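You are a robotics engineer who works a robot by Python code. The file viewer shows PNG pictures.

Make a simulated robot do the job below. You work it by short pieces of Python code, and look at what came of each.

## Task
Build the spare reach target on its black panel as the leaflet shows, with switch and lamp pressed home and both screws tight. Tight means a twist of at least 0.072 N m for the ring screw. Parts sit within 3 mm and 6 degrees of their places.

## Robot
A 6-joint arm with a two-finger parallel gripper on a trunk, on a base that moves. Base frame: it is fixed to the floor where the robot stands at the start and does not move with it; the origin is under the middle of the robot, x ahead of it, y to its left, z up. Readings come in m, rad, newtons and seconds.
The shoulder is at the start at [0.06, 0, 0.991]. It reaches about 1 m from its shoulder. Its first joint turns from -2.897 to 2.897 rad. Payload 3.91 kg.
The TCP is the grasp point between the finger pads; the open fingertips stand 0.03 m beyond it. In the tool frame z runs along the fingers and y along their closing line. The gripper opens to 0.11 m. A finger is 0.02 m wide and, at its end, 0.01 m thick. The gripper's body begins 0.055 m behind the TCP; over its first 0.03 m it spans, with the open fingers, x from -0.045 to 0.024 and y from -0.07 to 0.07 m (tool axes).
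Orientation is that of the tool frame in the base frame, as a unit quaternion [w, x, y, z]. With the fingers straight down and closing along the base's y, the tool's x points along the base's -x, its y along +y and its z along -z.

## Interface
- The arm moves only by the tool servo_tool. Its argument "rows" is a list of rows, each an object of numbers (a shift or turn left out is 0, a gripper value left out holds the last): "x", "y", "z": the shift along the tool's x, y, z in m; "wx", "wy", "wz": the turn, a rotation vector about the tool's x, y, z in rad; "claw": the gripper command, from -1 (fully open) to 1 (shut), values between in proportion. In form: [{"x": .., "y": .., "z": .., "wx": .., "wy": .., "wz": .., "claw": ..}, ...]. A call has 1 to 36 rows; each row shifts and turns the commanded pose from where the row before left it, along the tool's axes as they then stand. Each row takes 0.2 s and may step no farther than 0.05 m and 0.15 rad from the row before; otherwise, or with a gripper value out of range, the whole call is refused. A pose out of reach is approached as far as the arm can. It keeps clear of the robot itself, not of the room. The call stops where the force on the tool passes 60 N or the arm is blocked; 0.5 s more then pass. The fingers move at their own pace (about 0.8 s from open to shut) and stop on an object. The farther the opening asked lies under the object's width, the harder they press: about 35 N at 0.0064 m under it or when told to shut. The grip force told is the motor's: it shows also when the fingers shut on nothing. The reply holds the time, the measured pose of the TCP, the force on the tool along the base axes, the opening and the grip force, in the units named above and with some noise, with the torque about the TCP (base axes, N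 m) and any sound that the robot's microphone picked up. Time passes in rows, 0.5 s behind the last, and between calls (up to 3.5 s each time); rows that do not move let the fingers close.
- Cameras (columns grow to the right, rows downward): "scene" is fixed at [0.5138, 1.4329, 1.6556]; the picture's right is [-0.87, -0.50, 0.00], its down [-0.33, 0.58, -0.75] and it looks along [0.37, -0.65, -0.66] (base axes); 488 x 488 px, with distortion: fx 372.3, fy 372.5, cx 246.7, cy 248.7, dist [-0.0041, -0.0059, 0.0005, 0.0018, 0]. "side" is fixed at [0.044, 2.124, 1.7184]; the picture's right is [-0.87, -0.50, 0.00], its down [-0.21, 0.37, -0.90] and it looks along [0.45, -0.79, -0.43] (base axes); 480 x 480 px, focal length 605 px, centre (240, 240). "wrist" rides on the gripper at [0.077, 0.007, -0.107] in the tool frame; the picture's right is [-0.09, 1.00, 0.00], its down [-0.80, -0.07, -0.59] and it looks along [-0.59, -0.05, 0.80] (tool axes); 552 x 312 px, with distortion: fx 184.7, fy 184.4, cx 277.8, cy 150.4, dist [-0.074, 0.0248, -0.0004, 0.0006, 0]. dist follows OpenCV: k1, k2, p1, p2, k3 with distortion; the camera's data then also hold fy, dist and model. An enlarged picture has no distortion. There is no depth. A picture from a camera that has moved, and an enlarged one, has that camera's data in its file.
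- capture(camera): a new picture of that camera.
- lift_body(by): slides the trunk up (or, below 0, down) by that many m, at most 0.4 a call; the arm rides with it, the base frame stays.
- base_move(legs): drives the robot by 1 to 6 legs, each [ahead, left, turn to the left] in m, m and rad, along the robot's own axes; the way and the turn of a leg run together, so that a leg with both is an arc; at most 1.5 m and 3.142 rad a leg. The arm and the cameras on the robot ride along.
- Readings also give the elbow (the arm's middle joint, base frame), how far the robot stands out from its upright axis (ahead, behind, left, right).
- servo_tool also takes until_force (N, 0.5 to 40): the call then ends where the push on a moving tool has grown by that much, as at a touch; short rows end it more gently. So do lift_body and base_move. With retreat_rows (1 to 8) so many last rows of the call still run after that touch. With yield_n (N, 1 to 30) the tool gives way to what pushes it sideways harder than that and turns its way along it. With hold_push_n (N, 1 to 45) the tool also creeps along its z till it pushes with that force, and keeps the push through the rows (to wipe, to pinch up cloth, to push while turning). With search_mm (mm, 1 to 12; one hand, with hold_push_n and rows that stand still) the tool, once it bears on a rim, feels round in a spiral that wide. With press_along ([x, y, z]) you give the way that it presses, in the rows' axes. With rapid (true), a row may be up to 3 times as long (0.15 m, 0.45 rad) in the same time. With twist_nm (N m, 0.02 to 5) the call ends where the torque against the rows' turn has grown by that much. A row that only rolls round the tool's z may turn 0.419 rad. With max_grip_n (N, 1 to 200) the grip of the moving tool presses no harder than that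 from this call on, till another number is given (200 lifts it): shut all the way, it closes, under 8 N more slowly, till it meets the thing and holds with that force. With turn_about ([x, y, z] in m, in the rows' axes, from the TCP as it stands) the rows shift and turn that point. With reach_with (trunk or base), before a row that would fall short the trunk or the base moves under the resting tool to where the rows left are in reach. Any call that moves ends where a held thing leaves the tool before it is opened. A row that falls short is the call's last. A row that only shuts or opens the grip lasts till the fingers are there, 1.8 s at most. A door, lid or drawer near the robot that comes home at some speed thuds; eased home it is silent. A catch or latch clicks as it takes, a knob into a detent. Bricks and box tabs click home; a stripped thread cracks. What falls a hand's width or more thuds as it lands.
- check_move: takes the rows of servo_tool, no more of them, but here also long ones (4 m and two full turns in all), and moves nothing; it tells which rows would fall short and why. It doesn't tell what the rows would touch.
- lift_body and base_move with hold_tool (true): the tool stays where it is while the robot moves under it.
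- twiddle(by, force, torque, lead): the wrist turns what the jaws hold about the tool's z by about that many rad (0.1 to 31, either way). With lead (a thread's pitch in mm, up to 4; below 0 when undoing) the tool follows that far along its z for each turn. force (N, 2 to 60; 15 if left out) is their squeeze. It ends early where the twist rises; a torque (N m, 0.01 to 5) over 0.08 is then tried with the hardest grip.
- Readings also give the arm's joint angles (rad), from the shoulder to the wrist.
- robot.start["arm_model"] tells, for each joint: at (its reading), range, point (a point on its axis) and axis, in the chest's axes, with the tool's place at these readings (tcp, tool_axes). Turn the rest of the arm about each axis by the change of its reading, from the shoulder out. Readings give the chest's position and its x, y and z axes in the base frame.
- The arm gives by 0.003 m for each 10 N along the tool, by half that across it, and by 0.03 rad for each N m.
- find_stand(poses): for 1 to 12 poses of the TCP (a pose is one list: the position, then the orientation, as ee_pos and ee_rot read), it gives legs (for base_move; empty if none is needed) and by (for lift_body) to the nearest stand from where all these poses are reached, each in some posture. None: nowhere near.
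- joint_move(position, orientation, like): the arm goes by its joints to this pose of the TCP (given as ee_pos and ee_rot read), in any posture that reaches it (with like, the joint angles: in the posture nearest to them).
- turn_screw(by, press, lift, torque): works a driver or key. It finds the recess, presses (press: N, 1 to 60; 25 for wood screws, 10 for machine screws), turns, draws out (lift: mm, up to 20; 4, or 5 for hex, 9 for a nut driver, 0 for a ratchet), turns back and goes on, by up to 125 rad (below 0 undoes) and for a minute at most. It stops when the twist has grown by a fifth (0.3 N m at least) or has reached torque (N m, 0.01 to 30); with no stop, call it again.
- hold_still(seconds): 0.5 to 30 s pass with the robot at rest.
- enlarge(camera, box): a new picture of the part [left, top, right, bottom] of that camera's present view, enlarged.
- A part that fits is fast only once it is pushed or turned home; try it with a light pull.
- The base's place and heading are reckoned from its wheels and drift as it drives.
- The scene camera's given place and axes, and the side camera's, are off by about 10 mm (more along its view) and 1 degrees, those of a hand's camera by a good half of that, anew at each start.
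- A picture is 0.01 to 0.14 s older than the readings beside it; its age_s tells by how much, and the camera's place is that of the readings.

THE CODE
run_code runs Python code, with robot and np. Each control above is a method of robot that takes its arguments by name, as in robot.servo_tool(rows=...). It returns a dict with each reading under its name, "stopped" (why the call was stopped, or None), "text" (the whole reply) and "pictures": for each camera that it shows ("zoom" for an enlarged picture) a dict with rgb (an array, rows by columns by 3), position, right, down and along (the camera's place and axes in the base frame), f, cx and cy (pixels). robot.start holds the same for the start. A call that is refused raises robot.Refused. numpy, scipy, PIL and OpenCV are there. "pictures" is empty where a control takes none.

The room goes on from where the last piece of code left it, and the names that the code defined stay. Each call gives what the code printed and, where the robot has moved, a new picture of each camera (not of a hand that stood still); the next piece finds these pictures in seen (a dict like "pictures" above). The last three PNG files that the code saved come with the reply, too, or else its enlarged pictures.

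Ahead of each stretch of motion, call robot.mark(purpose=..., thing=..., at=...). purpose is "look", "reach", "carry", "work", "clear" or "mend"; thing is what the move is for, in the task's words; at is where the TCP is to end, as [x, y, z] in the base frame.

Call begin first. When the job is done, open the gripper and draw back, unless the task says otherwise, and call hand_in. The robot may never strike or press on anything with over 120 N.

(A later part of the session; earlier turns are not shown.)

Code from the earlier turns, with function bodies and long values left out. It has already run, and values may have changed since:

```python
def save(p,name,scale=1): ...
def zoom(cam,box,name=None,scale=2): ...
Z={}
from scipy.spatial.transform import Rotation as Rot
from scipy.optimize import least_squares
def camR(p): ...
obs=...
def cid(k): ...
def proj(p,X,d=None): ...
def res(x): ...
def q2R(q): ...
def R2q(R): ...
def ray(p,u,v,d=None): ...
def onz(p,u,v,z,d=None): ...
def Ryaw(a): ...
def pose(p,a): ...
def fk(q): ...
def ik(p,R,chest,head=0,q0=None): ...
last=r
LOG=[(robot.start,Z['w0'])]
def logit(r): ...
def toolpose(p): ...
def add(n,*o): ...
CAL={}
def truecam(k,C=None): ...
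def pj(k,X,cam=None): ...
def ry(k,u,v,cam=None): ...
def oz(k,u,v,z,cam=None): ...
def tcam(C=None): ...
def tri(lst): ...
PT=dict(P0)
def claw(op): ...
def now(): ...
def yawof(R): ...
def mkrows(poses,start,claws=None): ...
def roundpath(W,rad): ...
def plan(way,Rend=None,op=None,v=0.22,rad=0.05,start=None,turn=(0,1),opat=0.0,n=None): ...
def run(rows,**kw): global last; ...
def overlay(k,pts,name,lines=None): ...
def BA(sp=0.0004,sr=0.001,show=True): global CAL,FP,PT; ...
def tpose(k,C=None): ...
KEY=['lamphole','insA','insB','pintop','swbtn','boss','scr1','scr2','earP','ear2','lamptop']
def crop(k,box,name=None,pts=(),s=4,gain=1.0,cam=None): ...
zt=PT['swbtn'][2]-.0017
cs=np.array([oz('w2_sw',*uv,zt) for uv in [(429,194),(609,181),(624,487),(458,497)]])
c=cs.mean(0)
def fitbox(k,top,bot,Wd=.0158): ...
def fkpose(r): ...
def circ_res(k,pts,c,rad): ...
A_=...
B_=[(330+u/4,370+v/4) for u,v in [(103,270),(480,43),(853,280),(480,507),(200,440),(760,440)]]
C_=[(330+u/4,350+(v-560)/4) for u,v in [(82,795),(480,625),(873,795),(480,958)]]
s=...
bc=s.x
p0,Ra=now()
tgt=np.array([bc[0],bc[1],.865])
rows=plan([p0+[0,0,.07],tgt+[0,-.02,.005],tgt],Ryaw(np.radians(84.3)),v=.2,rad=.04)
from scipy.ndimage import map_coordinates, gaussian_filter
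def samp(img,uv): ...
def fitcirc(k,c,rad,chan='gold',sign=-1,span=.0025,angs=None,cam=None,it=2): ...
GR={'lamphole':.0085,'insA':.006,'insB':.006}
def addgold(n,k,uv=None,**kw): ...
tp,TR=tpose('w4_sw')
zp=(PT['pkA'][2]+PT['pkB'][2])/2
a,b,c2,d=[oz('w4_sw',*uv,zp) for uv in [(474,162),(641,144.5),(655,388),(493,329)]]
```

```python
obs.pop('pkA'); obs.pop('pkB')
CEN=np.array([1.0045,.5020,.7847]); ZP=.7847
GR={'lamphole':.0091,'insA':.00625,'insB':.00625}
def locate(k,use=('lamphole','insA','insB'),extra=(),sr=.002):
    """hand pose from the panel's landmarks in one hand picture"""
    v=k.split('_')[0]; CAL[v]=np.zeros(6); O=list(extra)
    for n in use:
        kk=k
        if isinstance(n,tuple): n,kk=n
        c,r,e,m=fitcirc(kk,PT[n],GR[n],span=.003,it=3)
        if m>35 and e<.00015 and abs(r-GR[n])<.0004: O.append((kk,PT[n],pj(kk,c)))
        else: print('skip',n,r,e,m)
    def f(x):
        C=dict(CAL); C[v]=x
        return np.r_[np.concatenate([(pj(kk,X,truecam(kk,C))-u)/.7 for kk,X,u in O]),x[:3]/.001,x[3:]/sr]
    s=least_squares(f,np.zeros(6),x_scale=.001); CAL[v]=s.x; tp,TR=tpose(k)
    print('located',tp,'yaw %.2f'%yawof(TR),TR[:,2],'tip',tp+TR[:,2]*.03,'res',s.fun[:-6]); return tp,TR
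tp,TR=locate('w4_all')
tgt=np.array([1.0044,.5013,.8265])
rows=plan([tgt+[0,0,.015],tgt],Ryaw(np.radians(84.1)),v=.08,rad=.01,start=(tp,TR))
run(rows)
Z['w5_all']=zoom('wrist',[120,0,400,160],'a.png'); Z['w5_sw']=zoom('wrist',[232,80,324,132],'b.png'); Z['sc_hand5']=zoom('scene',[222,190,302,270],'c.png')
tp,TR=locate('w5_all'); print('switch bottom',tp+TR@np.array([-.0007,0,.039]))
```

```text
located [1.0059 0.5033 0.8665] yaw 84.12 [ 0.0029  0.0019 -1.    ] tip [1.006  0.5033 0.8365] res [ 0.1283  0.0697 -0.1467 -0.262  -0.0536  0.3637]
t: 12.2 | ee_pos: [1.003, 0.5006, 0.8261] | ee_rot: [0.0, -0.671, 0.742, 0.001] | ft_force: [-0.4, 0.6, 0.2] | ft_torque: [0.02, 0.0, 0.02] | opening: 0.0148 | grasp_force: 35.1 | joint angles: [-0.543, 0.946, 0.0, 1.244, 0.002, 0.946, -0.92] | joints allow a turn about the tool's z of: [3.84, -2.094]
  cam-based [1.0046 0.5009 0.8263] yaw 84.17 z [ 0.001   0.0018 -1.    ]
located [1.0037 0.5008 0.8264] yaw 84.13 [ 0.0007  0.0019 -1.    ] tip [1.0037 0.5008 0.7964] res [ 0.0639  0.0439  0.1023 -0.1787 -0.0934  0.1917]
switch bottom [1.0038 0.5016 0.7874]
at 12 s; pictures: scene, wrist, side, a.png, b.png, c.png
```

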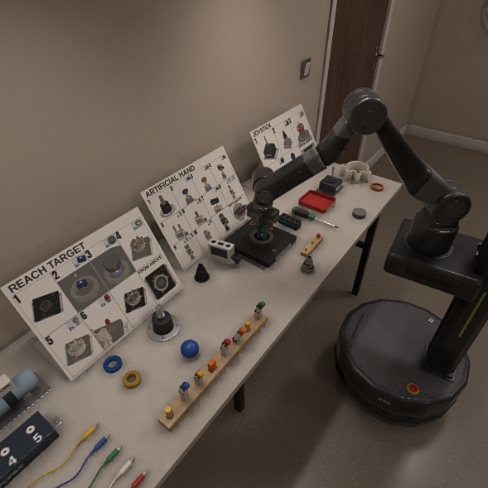

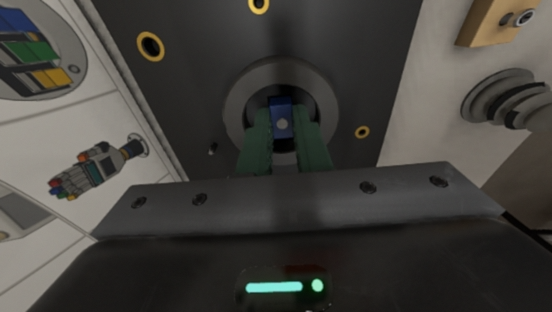

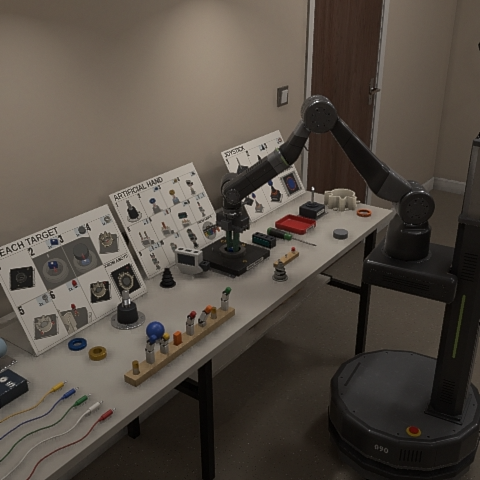

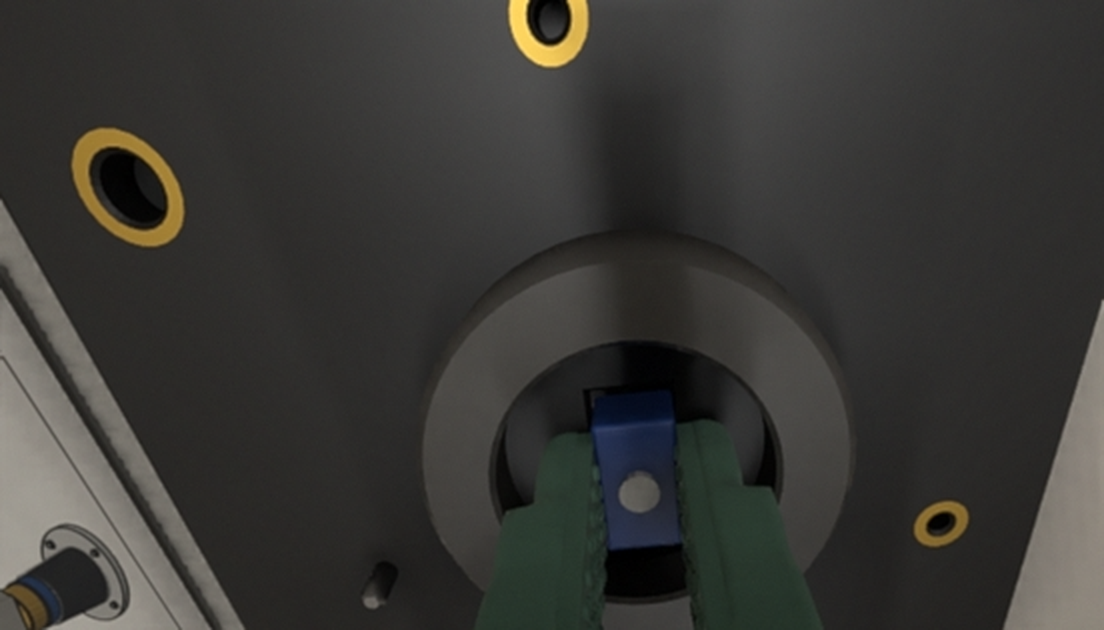

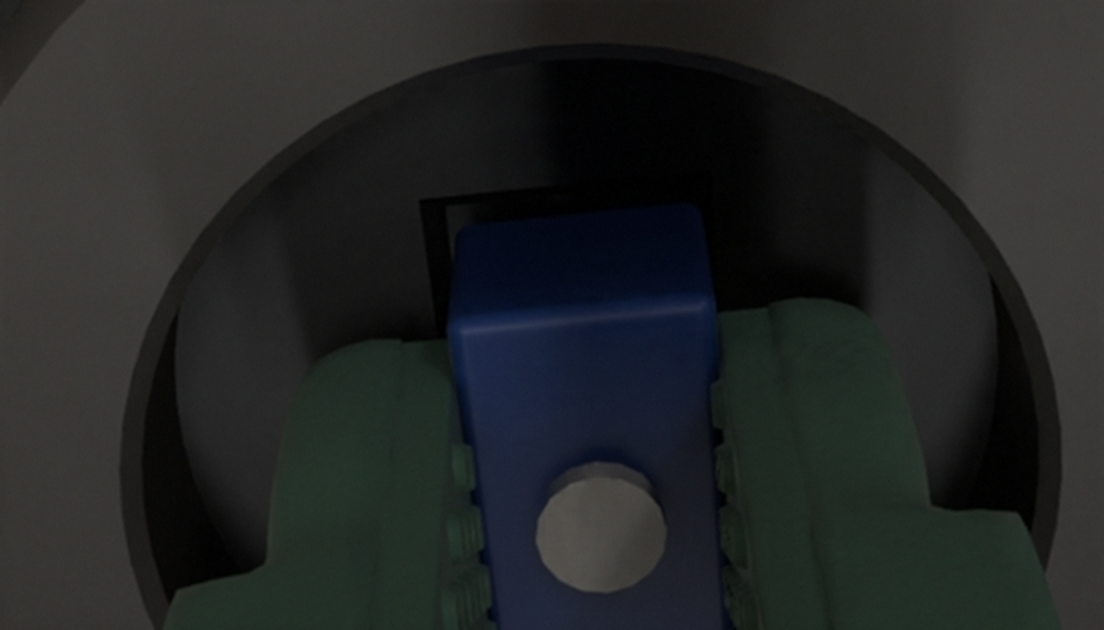

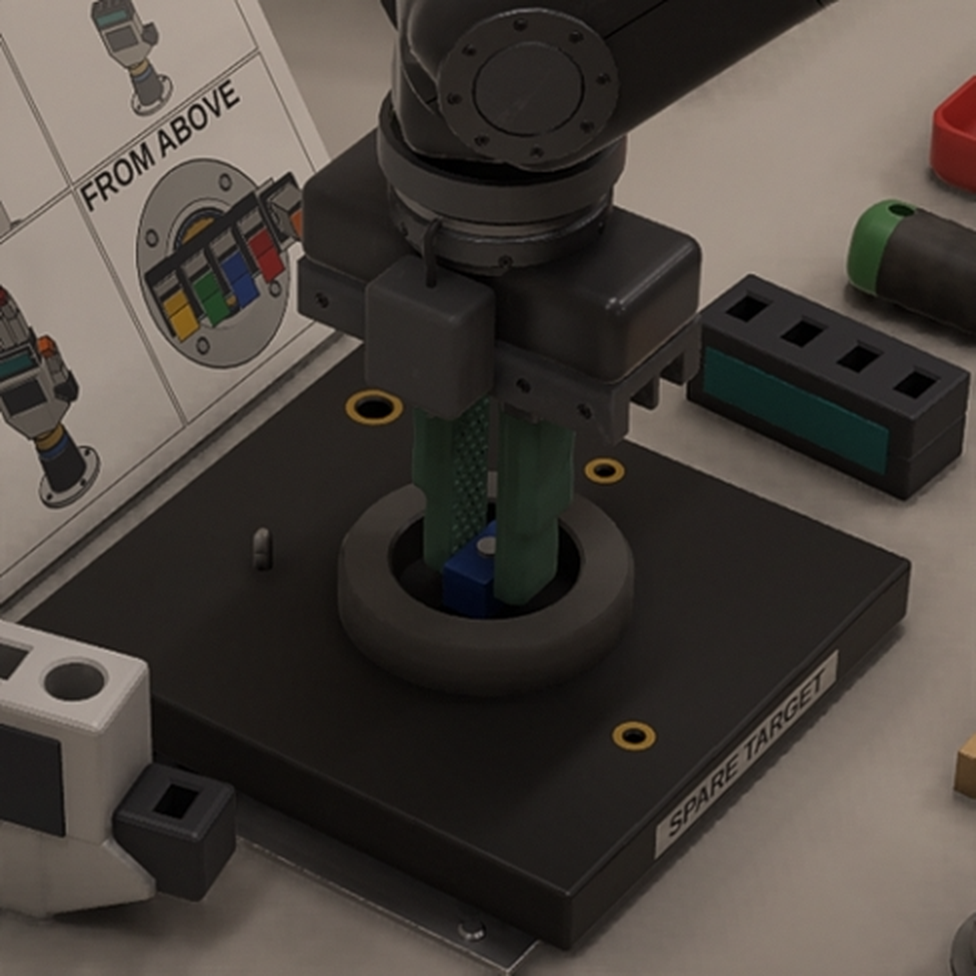

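```python
def steps(ds,R,**kw):
    out=[]
    for d in ds:
        t=R.T@np.array(d,float); out.append(dict(x=float(t[0]),y=float(t[1]),z=float(t[2]),**kw))
    return out
robot.mark(purpose='work',thing='switch',at=[1.0044,.5013,.8157])
rows=steps([[.0008,.0005,-.0015]]+[[0,0,-.002]]*10,TR)
run(rows,until_force=20)
Z['w6_all']=zoom('wrist',[120,0,400,160]); Z['w6_sw']=zoom('wrist',[232,90,324,142],'b.png'); Z['sc_hand6']=zoom('scene',[222,190,302,270],'c.png')
tp,TR=locate('w6_all',sr=.005); print('switch bottom',tp+TR@np.array([-.0007,0,.039]))
```

```text
t: 15.1 | ee_pos: [1.0062, 0.5031, 0.8165] | ee_rot: [0.0, -0.671, 0.742, 0.0] | ft_force: [1.6, 0.3, 3.0] | ft_torque: [-0.03, -0.03, -0.01] | opening: 0.0148 | grasp_force: 34.9 | joint angles: [-0.545, 0.967, 0.0, 1.239, 0.002, 0.93, -0.918] | joints allow a turn about the tool's z of: [3.84, -2.094] | stopped in row 11: the force on the tool changed by as much as was asked; the commanded pose now lies on the row's line, as far along as the tool got
  cam-based [1.006  0.5023 0.8165] yaw 84.15 z [-0.0003  0.0021 -1.    ]
located [1.0053 0.5025 0.8153] yaw 84.13 [ 0.0007  0.0016 -1.    ] tip [1.0053 0.5026 0.7853] res [ 0.0529  0.1672  0.1758 -0.1302 -0.2332 -0.1238]
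switch bottom [1.0054 0.5033 0.7763]
at 15 s; pictures: scene, wrist, side, b.png, c.png
```

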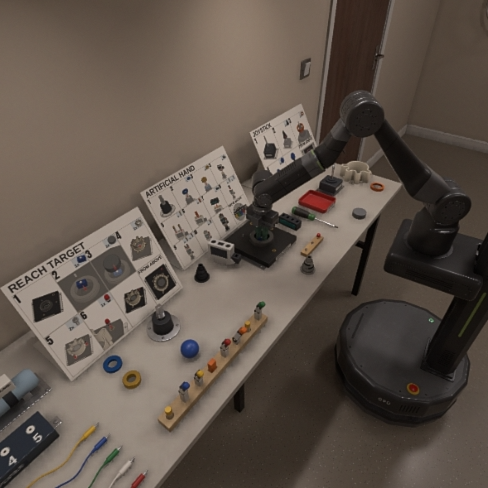

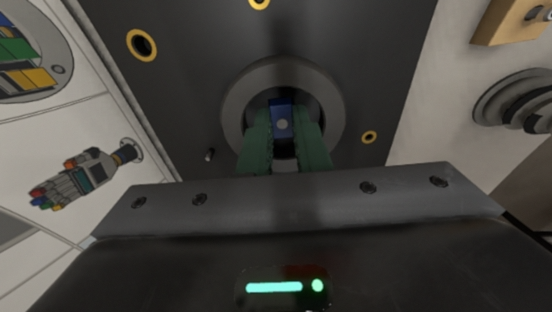

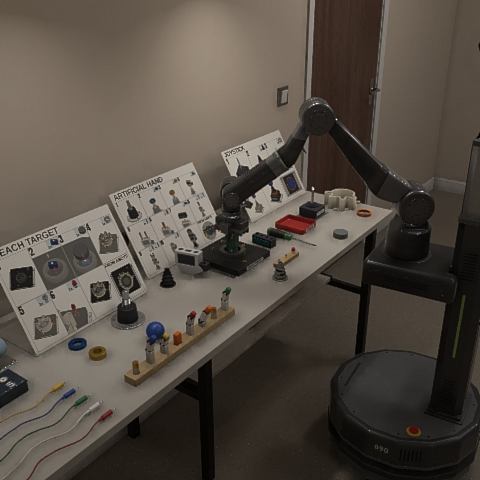

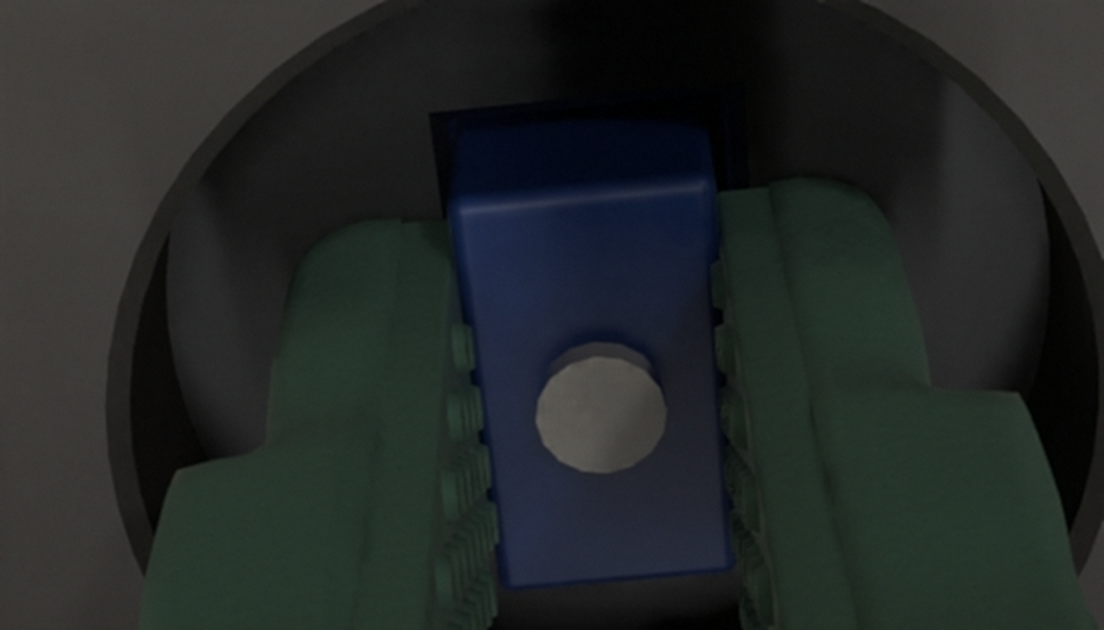

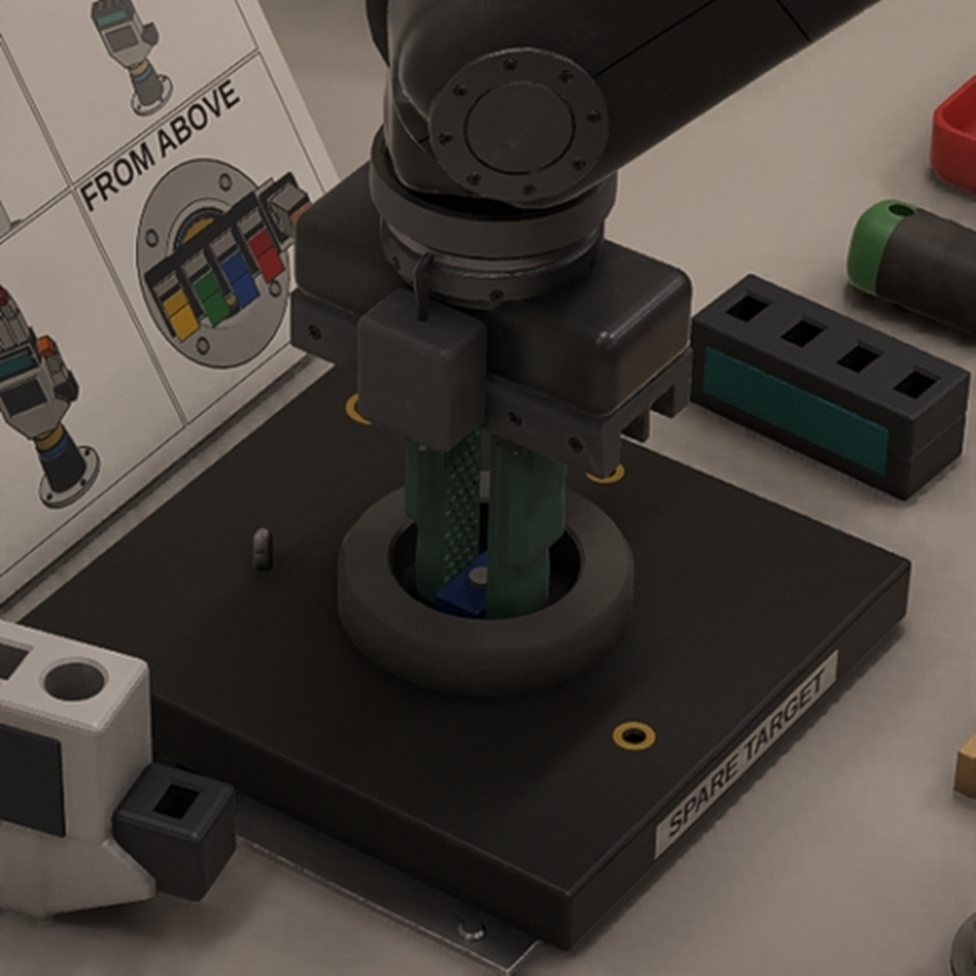

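```python
ex=np.array([np.cos(np.radians(-5.9)),np.sin(np.radians(-5.9)),0]); ey=np.array([-ex[1],ex[0],0])
def f(x):
    a,b,d=x
    return np.r_[pj('sc_panel',CEN+a*ex-b*ey-[0,0,d])-[330+486/4,370+375/4],pj('w1_panel',CEN+a*ex+b*ey-[0,0,d])-[420+340/4,270+412/4],pj('w1_panel',CEN-a*ex+b*ey-[0,0,d])[:1]-[420+432/4]]
s=least_squares(f,[.008,.014,.008],x_scale=.001); print(s.x,s.fun)
print(fitbox('w6_sw',[(450,197),(716,173),(735,569),(501,588)],[]))
robot.mark(purpose='work',thing='switch',at=[1.0050,.502,.817])
run(steps([[0,0,.001],[0,0,.001]],TR)+[{},{},{}])
Z['w7_all']=zoom('wrist',[120,0,400,160]); Z['w7_sw']=zoom('wrist',[232,90,324,142]); crop('w7_sw',[350,40,830,330],'a.png',s=2,gain=4)
tp,TR=locate('w7_all',sr=.005); print('switch bottom',tp+TR@np.array([-.0007,0,.039]))
```

```text
[0.0079 0.0128 0.0065] [-1.0047  0.0278 -0.0765 -1.6078  0.8228]
(array([-0.0005,  0.    ,  0.0241,  0.0279, -0.1858,  0.008 ,  0.0007]), array([ 0.4636, -0.0831, -0.5174,  0.0498,  0.5947,  0.075 , -0.5336, -0.0382,  0.1464]))
t: 16.1 | ee_pos: [1.0052, 0.5027, 0.8172] | ee_rot: [0.0, -0.671, 0.742, 0.001] | ft_force: [0.0, 1.0, 0.2] | mean force: [0.05, 0.03, -0.17] | ft_torque: [-0.02, 0.01, 0.01] | opening: 0.0148 | grasp_force: 34.6 | joint angles: [-0.543, 0.963, 0.0, 1.243, 0.002, 0.932, -0.92] | joints allow a turn about the tool's z of: [3.84, -2.094]
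  cam-based [1.0048 0.5019 0.8174] yaw 84.18 z [ 0.0003  0.0027 -1.    ]
located [1.0046 0.5013 0.8168] yaw 84.12 [ 0.0001  0.002  -1.    ] tip [1.0046 0.5014 0.7868] res [ 0.1484  0.3319  0.1259 -0.4655 -0.3804  0.1396]
switch bottom [1.0046 0.5021 0.7778]
at 16 s; pictures: scene, wrist, side, a.png
```

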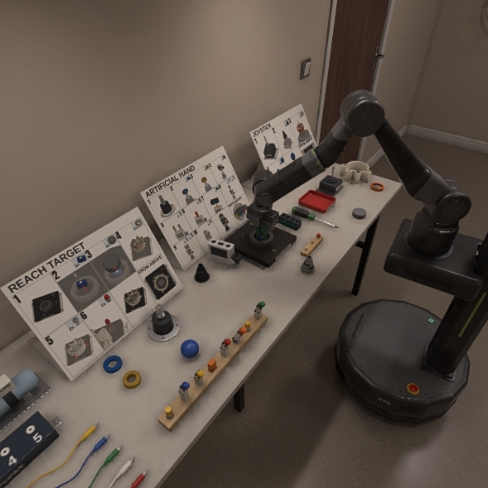

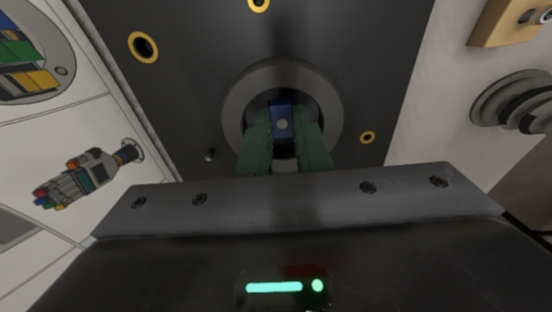

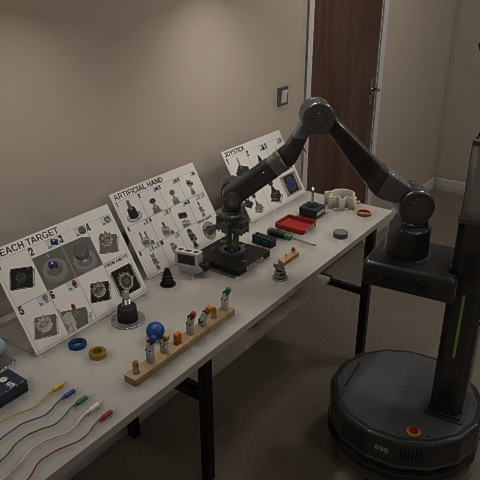

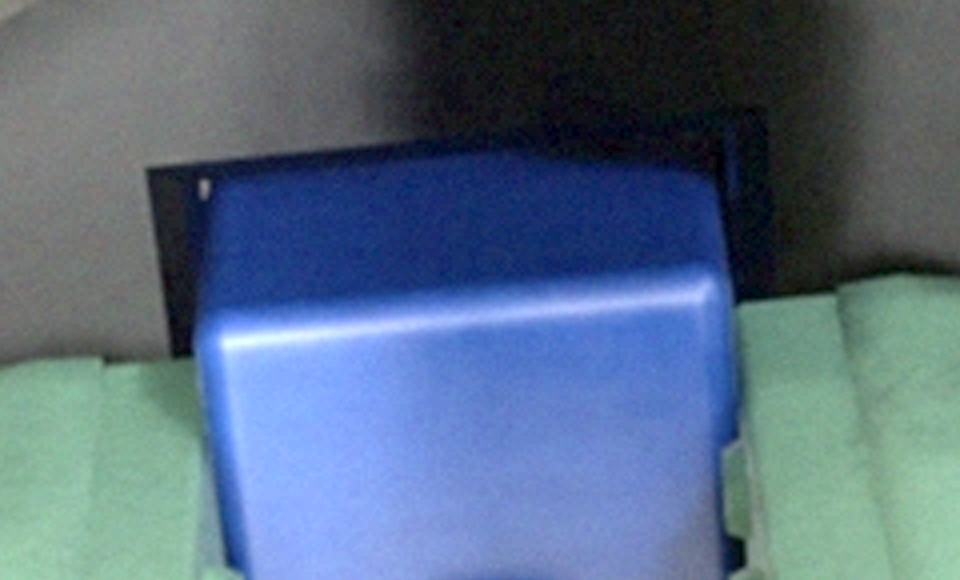

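```python
def circ(c,r,n=60): a=np.linspace(0,2*np.pi,n,endpoint=False); return np.array(c)+np.stack([r*np.cos(a),r*np.sin(a),0*a],1)
def rect(a,b,z): return [CEN*[1,1,0]+[0,0,z]+s*a*ex+t*b*ey for s in(-1,1) for t in(-1,1)]
pts=list(circ([1.0045,.502,.8005],.0285))+list(circ(CEN,.0285))+rect(.0096,.0156,ZP)+rect(.0086,.0146,ZP-.008)
save(np.vstack([crop('sc_panel',[330,370,570,510],None,pts,gain=3.5),crop('sd_panel',[330,350,570,460],None,pts,gain=3.5)]),'a.png')
crop('w1_panel',[420,270,660,460],'b.png',pts,gain=3.5)
crop('w4_sw',[430,110,700,400],'c.png',pts,s=3,gain=3.5);
```

```text
at 16 s; pictures: a.png, b.png, c.png
```

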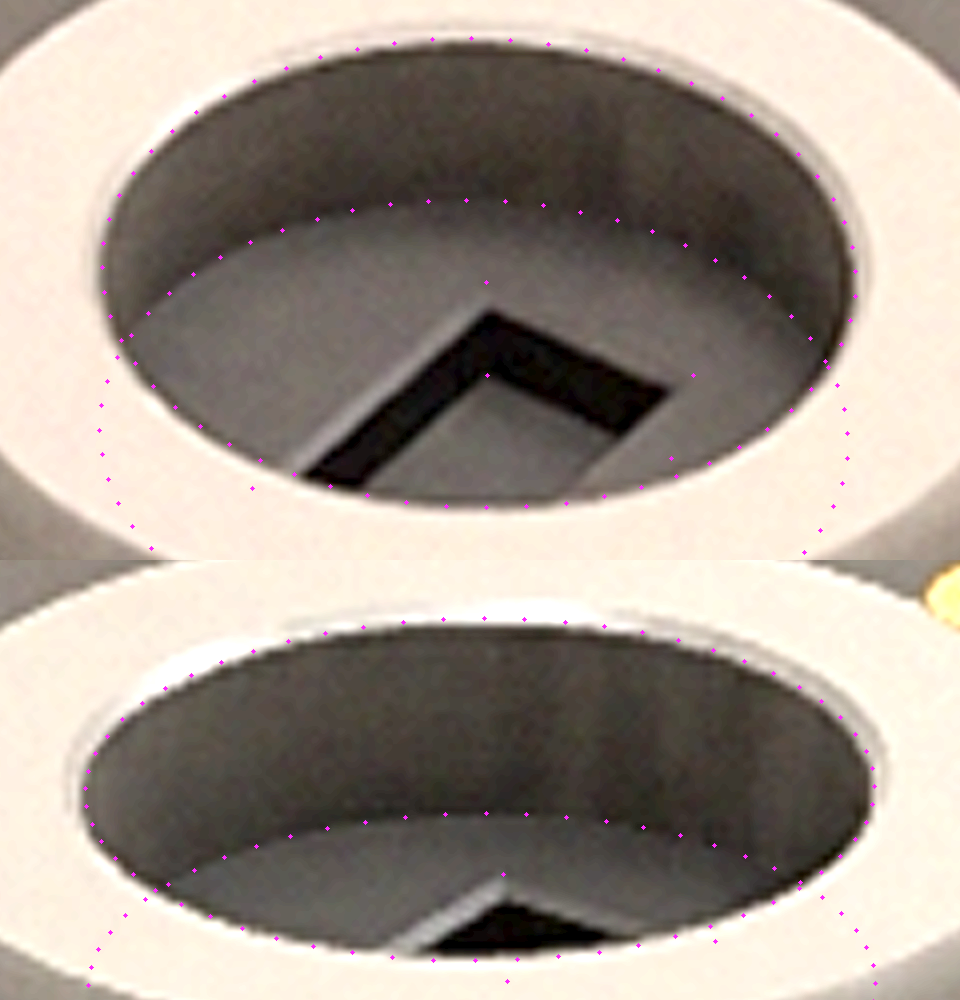

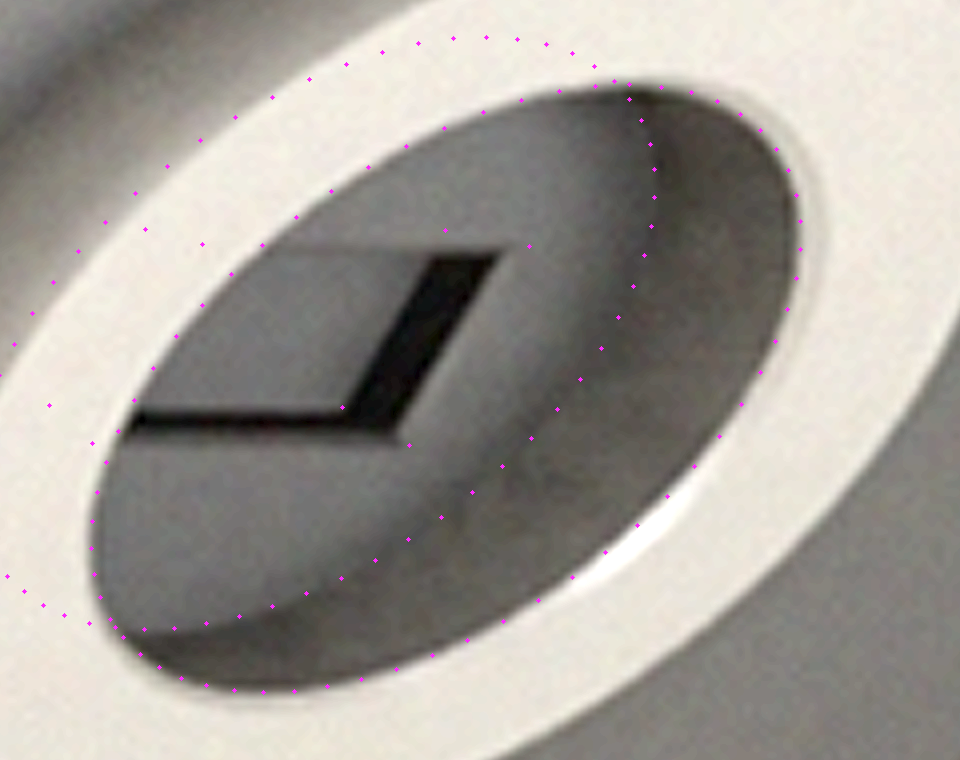

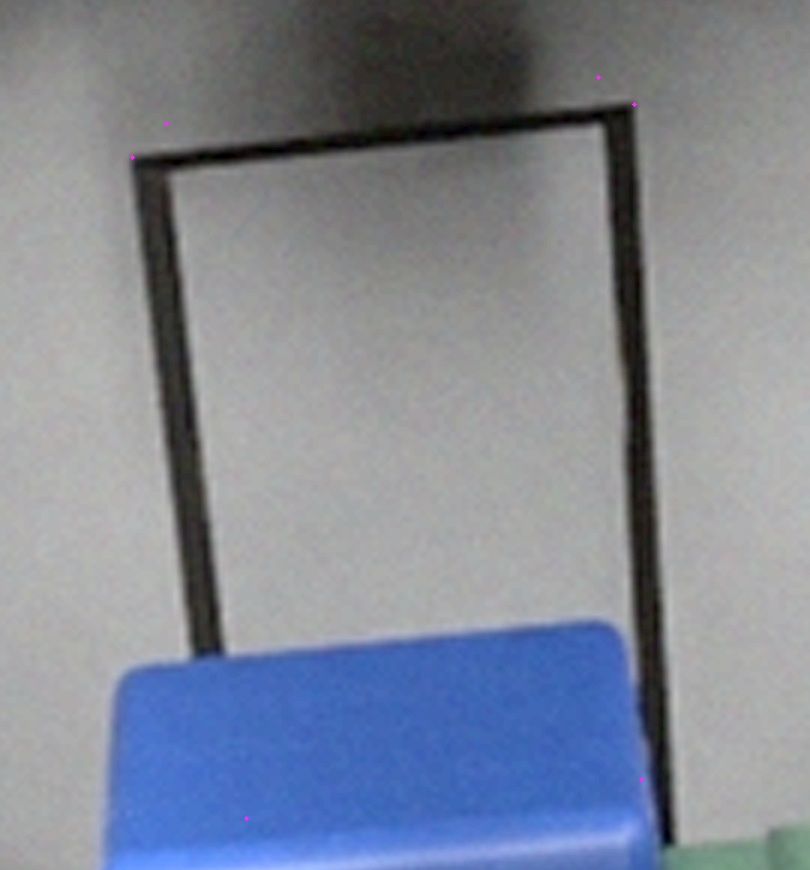

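```python
robot.mark(purpose='mend',thing='switch',at=[1.0044,.5013,.828])
rows=steps([[0,0,-.001]],TR)+[dict(claw=claw(.020))]+steps([[0,0,.002]],TR)+[{},dict(claw=1.0)]+steps([[0,0,.005],[0,0,.005]],TR)
run(rows)
Z['w8_all']=zoom('wrist',[120,0,400,160]); Z['w8_sw']=zoom('wrist',[232,90,324,142],'a.png')
tp,TR=locate('w8_all')
```

```text
t: 18.4 | ee_pos: [1.0041, 0.5009, 0.829] | ee_rot: [-0.001, -0.671, 0.742, 0.001] | ft_force: [1.2, -0.1, -0.3] | ft_torque: [-0.03, 0.03, 0.0] | opening: 0.0148 | grasp_force: 35.1 | joint angles: [-0.545, 0.946, 0.0, 1.241, 0.002, 0.955, -0.918] | joints allow a turn about the tool's z of: [3.84, -2.094]
  cam-based [1.0038 0.5014 0.8284] yaw 84.20 z [-0.0008  0.0005 -1.    ]
located [1.0037 0.5015 0.8279] yaw 84.12 [-0.001   0.0006 -1.    ] tip [1.0037 0.5015 0.7979] res [ 0.0059 -0.3771  0.0463  0.2521 -0.07    0.0769]
at 18 s; pictures: scene, wrist, side, a.png
```

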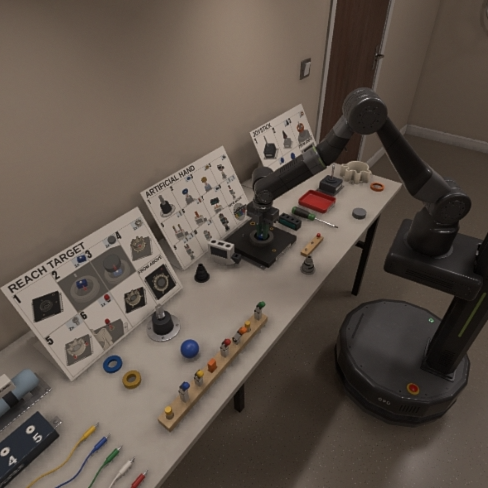

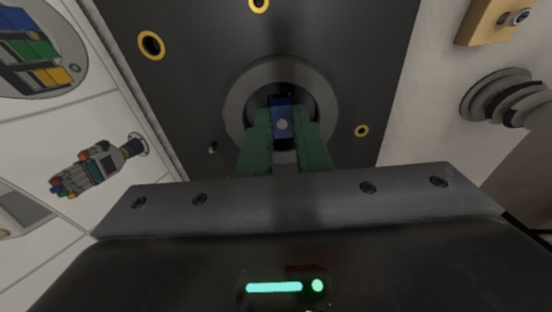

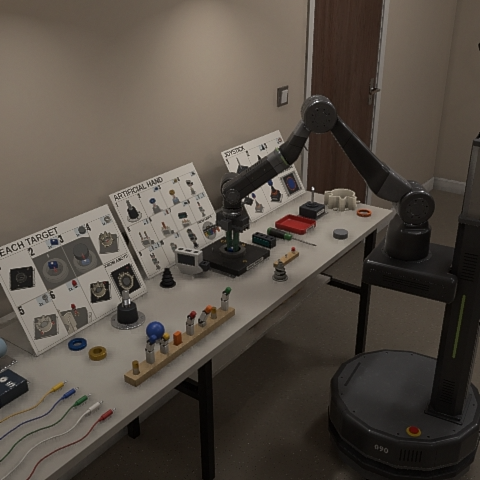

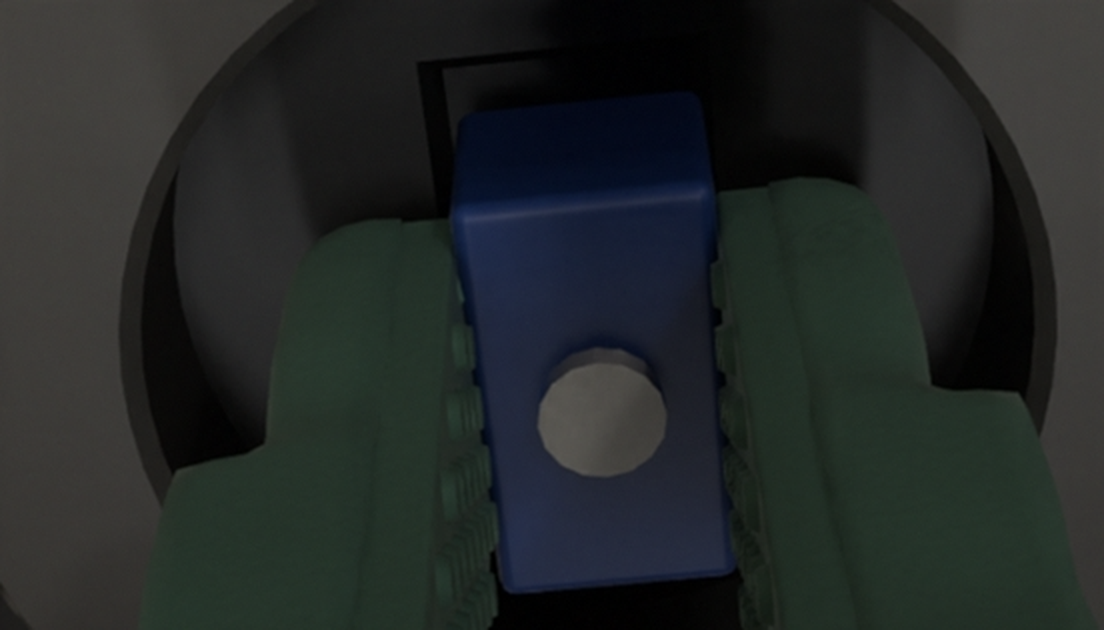

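```python
x,e=fitbox('w8_sw',[(452,207),(714,184),(736,574),(502,593)],[(459,115),(697,92)]); print(x,e)
off=np.array([x[0],x[1],x[2]+.0146]); b=tp+TR@off; print(b)
d=CEN-b; print(d)
robot.mark(purpose='work',thing='switch',at=[1.0044,.5003,.818])
rows=steps([[d[0]*.6,d[1]*.6,-.002]]+[[0,0,-.003]]*2+[[0,0,-.0015]]*4,TR)
run(rows,until_force=5)
Z['w9_all']=zoom('wrist',[120,0,400,160]); Z['w9_sw']=zoom('wrist',[232,90,324,142]);crop('w9_sw',[350,40,830,330],'a.png',s=2,gain=4)
tp,TR=locate('w9_all'); print(tp+TR@off)
```

```text
[-0.0016 -0.      0.0253  0.0279  0.015   0.004  -0.0015] [-0.4457  0.8705 -0.8386 -0.6224 -0.9877 -0.2203  0.4396  0.2209  0.1539 -0.1302  1.7801 -0.1345 -0.307 ]
[1.0039 0.5031 0.788 ]
[ 0.0006 -0.0011 -0.0033]
t: 20.5 | ee_pos: [1.0048, 0.5009, 0.8176] | ee_rot: [-0.001, -0.671, 0.742, 0.0] | ft_force: [0.5, -1.3, -0.7] | ft_torque: [-0.02, -0.05, 0.0] | opening: 0.0148 | grasp_force: 34.9 | joint angles: [-0.543, 0.963, 0.0, 1.243, 0.0, 0.934, -0.918] | joints allow a turn about the tool's z of: [3.84, -2.094] | heard: snap | stopped in row 7: the force on the tool changed by as much as was asked; the commanded pose now lies on the row's line, as far along as the tool got
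  cam-based [1.0048 0.5017 0.8181] yaw 84.18 z [-0.0013 -0.0023 -1.    ]
located [1.0044 0.5009 0.8169] yaw 84.12 [-0.0015 -0.0023 -1.    ] tip [1.0044 0.5008 0.7869] res [ 0.165   0.003   0.1015 -0.2264 -0.3489  0.108 ]
[1.0046 0.5024 0.777 ]
at 20 s; pictures: scene, wrist, side, a.png
```

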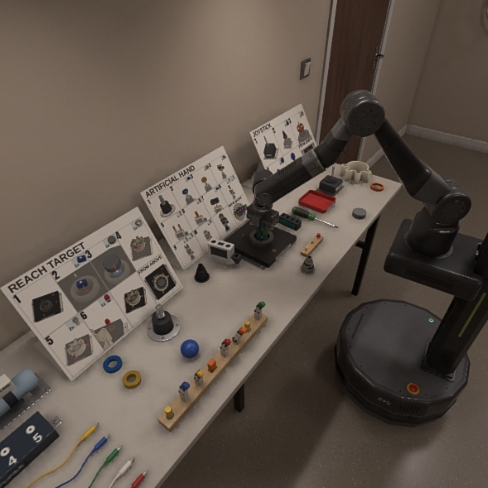

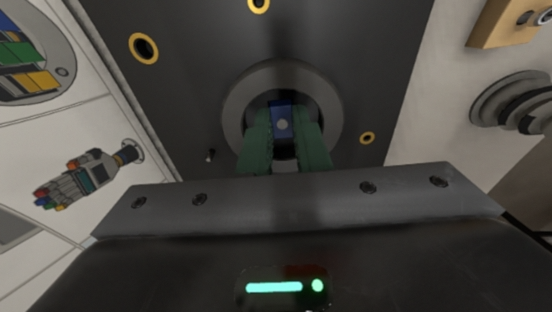

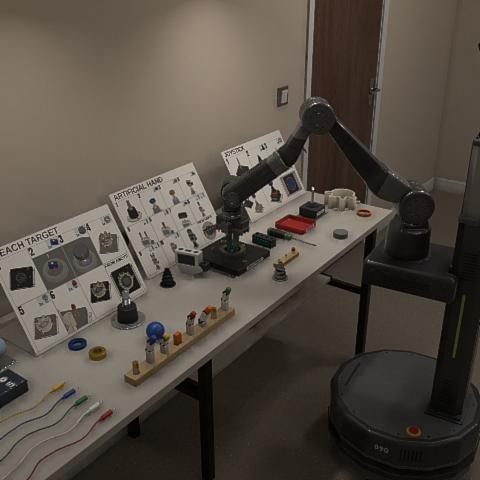

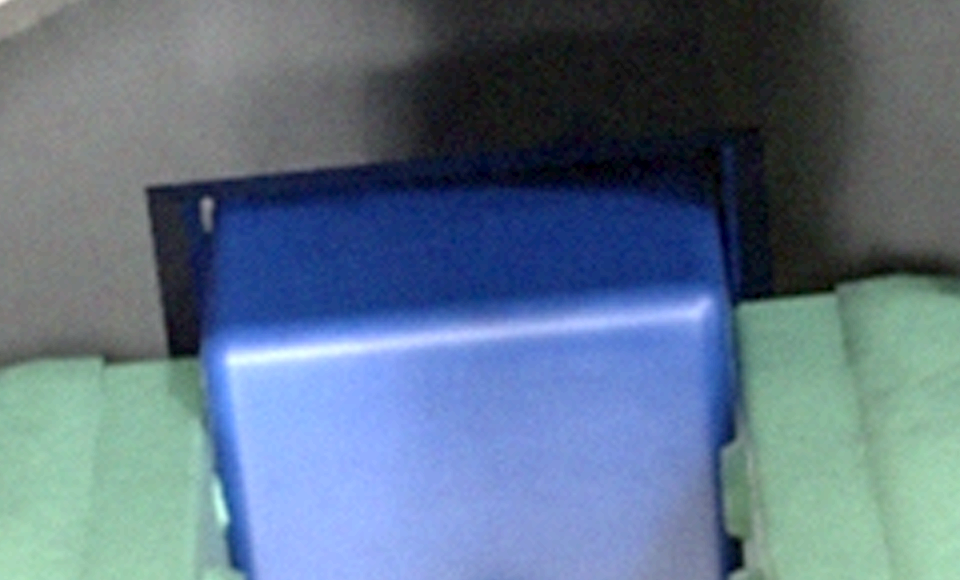

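```python
run(steps([[0,0,.001]],TR)+[{},{},{}])
Z['w10_all']=zoom('wrist',[120,0,400,160])
tp,TR=locate('w10_all'); print(tp+TR@off)
Z['sc_btn']=zoom('scene',[320,175,400,255],'a.png'); Z['sd_btn']=zoom('side',[300,195,380,275],'b.png')
```

```text
t: 21.3 | ee_pos: [1.0048, 0.5009, 0.8176] | ee_rot: [-0.001, -0.671, 0.742, 0.0] | ft_force: [0.0, -1.4, -3.7] | mean force: [0.33, -1.43, -2.81] | ft_torque: [-0.06, -0.04, 0.02] | opening: 0.0148 | grasp_force: 34.5 | joint angles: [-0.545, 0.963, 0.0, 1.244, 0.0, 0.932, -0.918] | joints allow a turn about the tool's z of: [3.84, -2.094]
  cam-based [1.0048 0.5018 0.8181] yaw 84.18 z [-0.0013 -0.0025 -1.    ]
located [1.0044 0.5009 0.8168] yaw 84.13 [-0.0015 -0.0024 -1.    ] tip [1.0044 0.5008 0.7868] res [ 0.1854  0.0405  0.0963 -0.2805 -0.3716  0.1327]
[1.0046 0.5024 0.777 ]
at 21 s; pictures: scene, wrist, side, a.png, b.png
```

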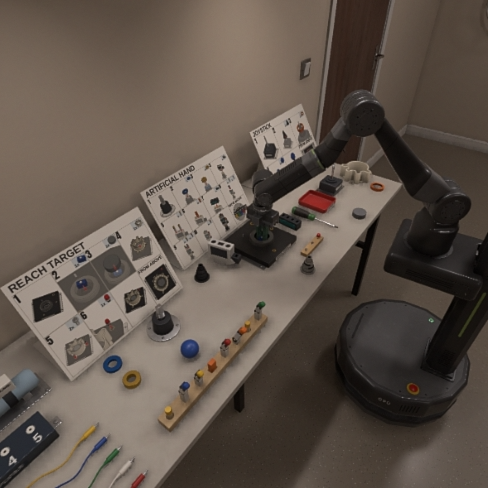

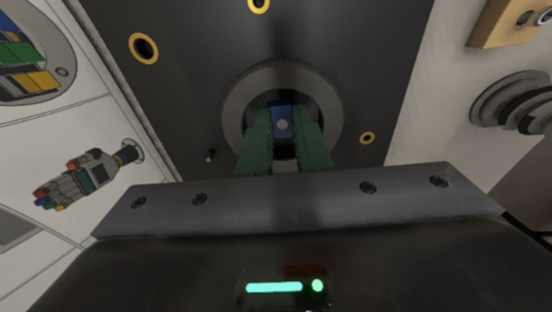

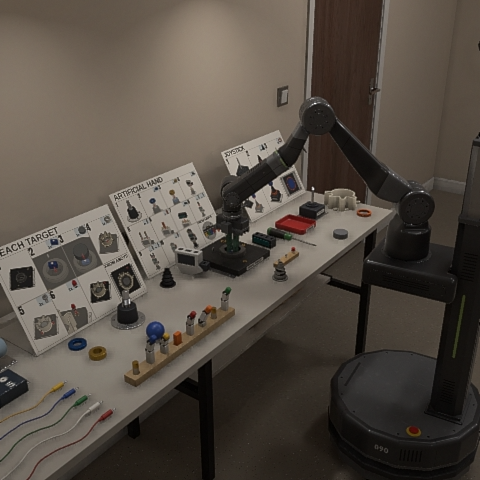

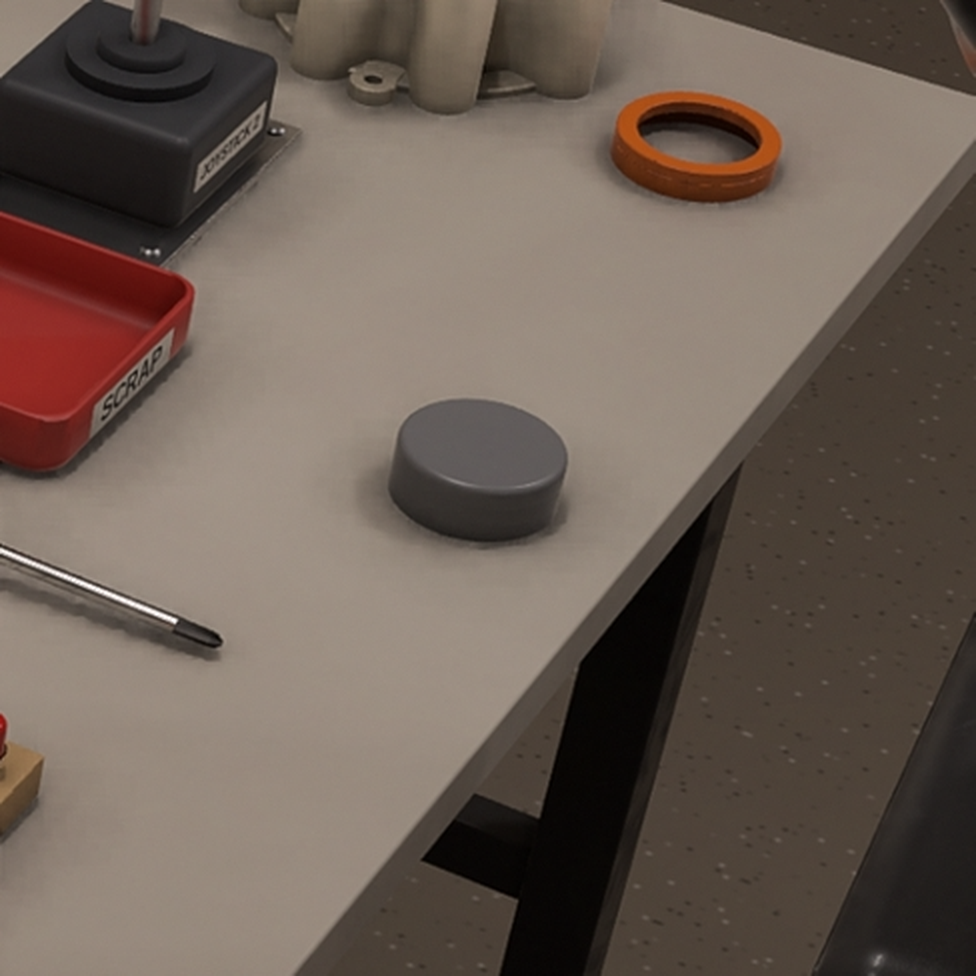

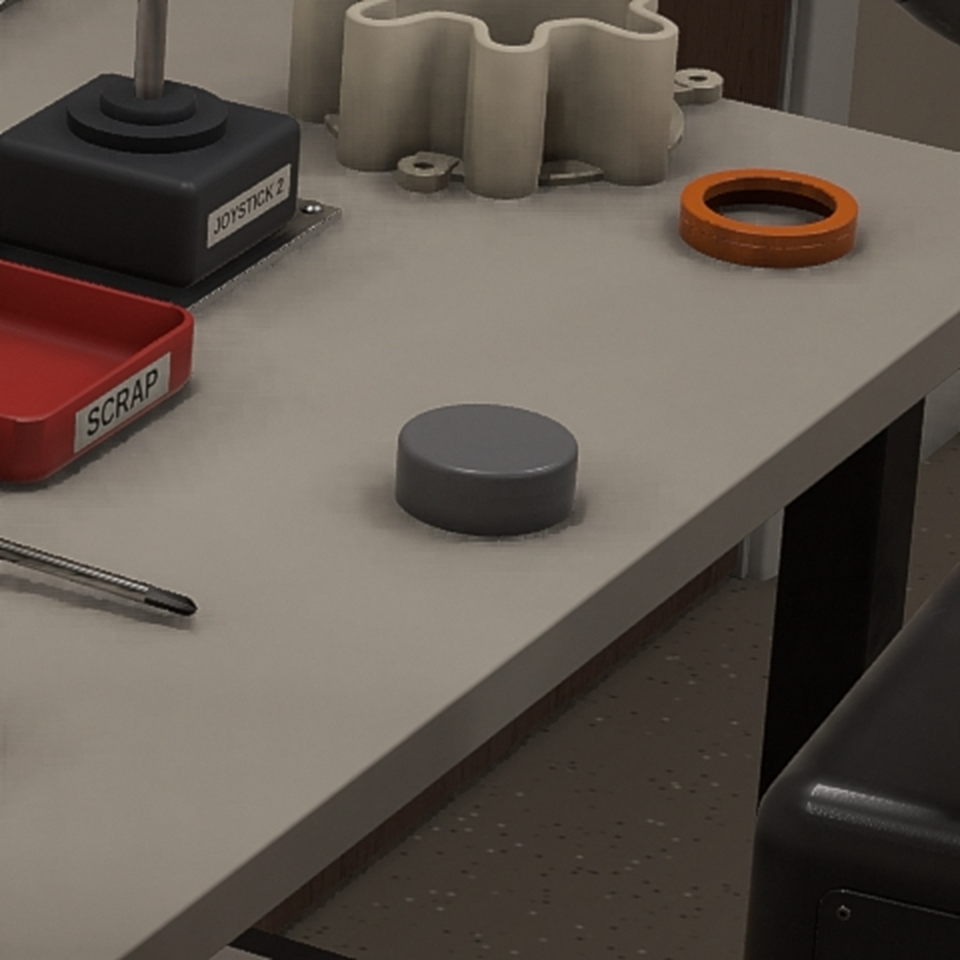

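```python
def f(x):
    r=[]
    for k,b in [('sc_btn',(389,399,568,540)),('sd_btn',(395,404,579,534))]:
        U=pj(k,np.r_[circ([x[0],x[1],.7607+.0005],x[3],90),circ([x[0],x[1],x[2]-.001],x[3],90)])
        r+=[U[:,0].min()-b[0],U[:,1].min()-b[1],U[:,0].max()-b[2],U[:,1].max()-b[3]]
    return r
s=least_squares(f,[.75,.13,.785,.028],x_scale=.001); print(s.x,s.fun); BT=s.x
chest=np.array(last['chest position'])
for a in(84,60,40): print(a,ik([BT[0],BT[1],.80],Ryaw(np.radians(a)),chest,.0084))
p0,Ra=tp,TR
tgt=np.array([BT[0],BT[1],.86])
rows=plan([p0+[0,0,.085],tgt+[.02,.03,.04],tgt],Ryaw(np.radians(45)),op=.078,opat=.13,rad=.05,start=(p0,Ra),turn=(.1,.95))
print(len(rows),robot.check_move(rows=rows)['text'])
```

```text
[0.7483 0.1361 0.7815 0.0278] [-0.4264 -0.043   0.6126  0.8522  0.3646  0.1234 -0.5491 -1.2139]
84 (array([ 0.1825,  0.6594,  0.    ,  2.1541,  0.0003,  0.3289, -1.6403]), np.float64(8.979892943259531e-10))
60 (array([ 0.1826,  0.6594,  0.    ,  2.1541,  0.0003,  0.3289, -1.2214]), np.float64(8.898829328557973e-10))
40 (array([ 0.1826,  0.6594, -0.    ,  2.1541,  0.0003,  0.3289, -0.8724]), np.float64(8.860631558561076e-10))
15 every row is in reach
at 21 s; pictures: scene, wrist, side
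```

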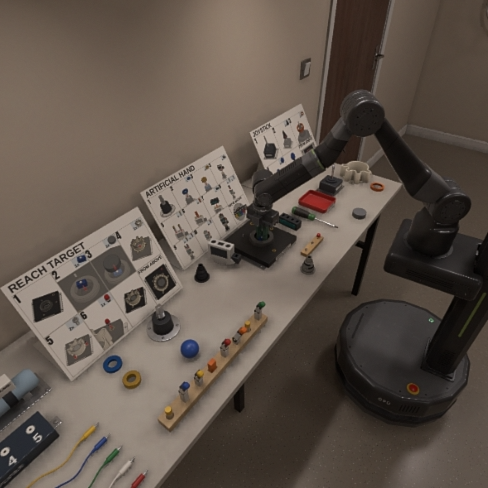

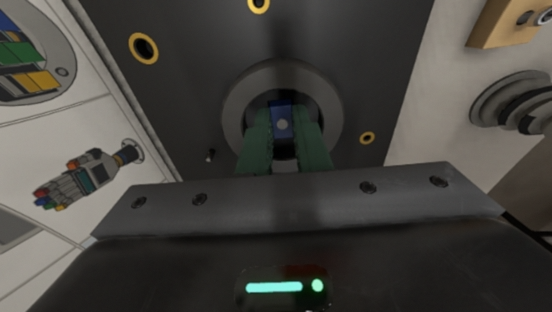

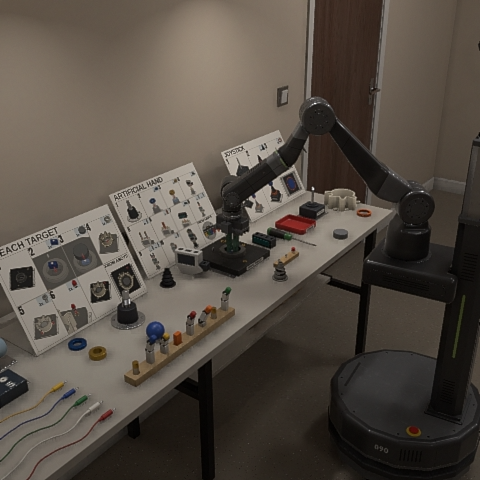

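```python
robot.mark(purpose='clear',thing='switch',at=(p0+[0,0,.04]).tolist())
run([dict(z=.0008,claw=claw(.023))])
robot.mark(purpose='reach',thing='button',at=[float(BT[0]),float(BT[1]),.803])
run(rows)
Z['w11_b']=zoom('wrist',[205,50,355,135],'a.png'); Z['sc_p11']=zoom('scene',[225,200,305,280],'b.png')
```

```text
t: 22.1 | ee_pos: [1.0053, 0.5038, 0.8188] | ee_rot: [-0.001, -0.67, 0.742, -0.001] | ft_force: [-0.5, 0.6, -0.7] | ft_torque: [0.01, 0.0, 0.03] | opening: 0.0229 | grasp_force: 0.0 | joint angles: [-0.546, 0.963, 0.0, 1.243, 0.0, 0.934, -0.916] | joints allow a turn about the tool's z of: [3.84, -2.094]
  cam-based [1.0045 0.5028 0.818 ] yaw 84.16 z [-0.0007 -0.001  -1.    ]
t: 26.1 | ee_pos: [0.7506, 0.1353, 0.8614] | ee_rot: [0.001, -0.385, 0.923, 0.003] | ft_force: [0.2, 1.0, 0.4] | ft_torque: [0.02, 0.0, 0.0] | opening: 0.0779 | grasp_force: 0.0 | joint angles: [0.182, 0.463, 0.0, 2.124, 0.01, 0.555, -0.972] | joints allow a turn about the tool's z of: [3.84, -1.92]
  cam-based [0.7499 0.1351 0.8598] yaw 45.18 z [-0.0021  0.0057 -1.    ]
at 26 s; pictures: scene, wrist, side, a.png, b.png
```

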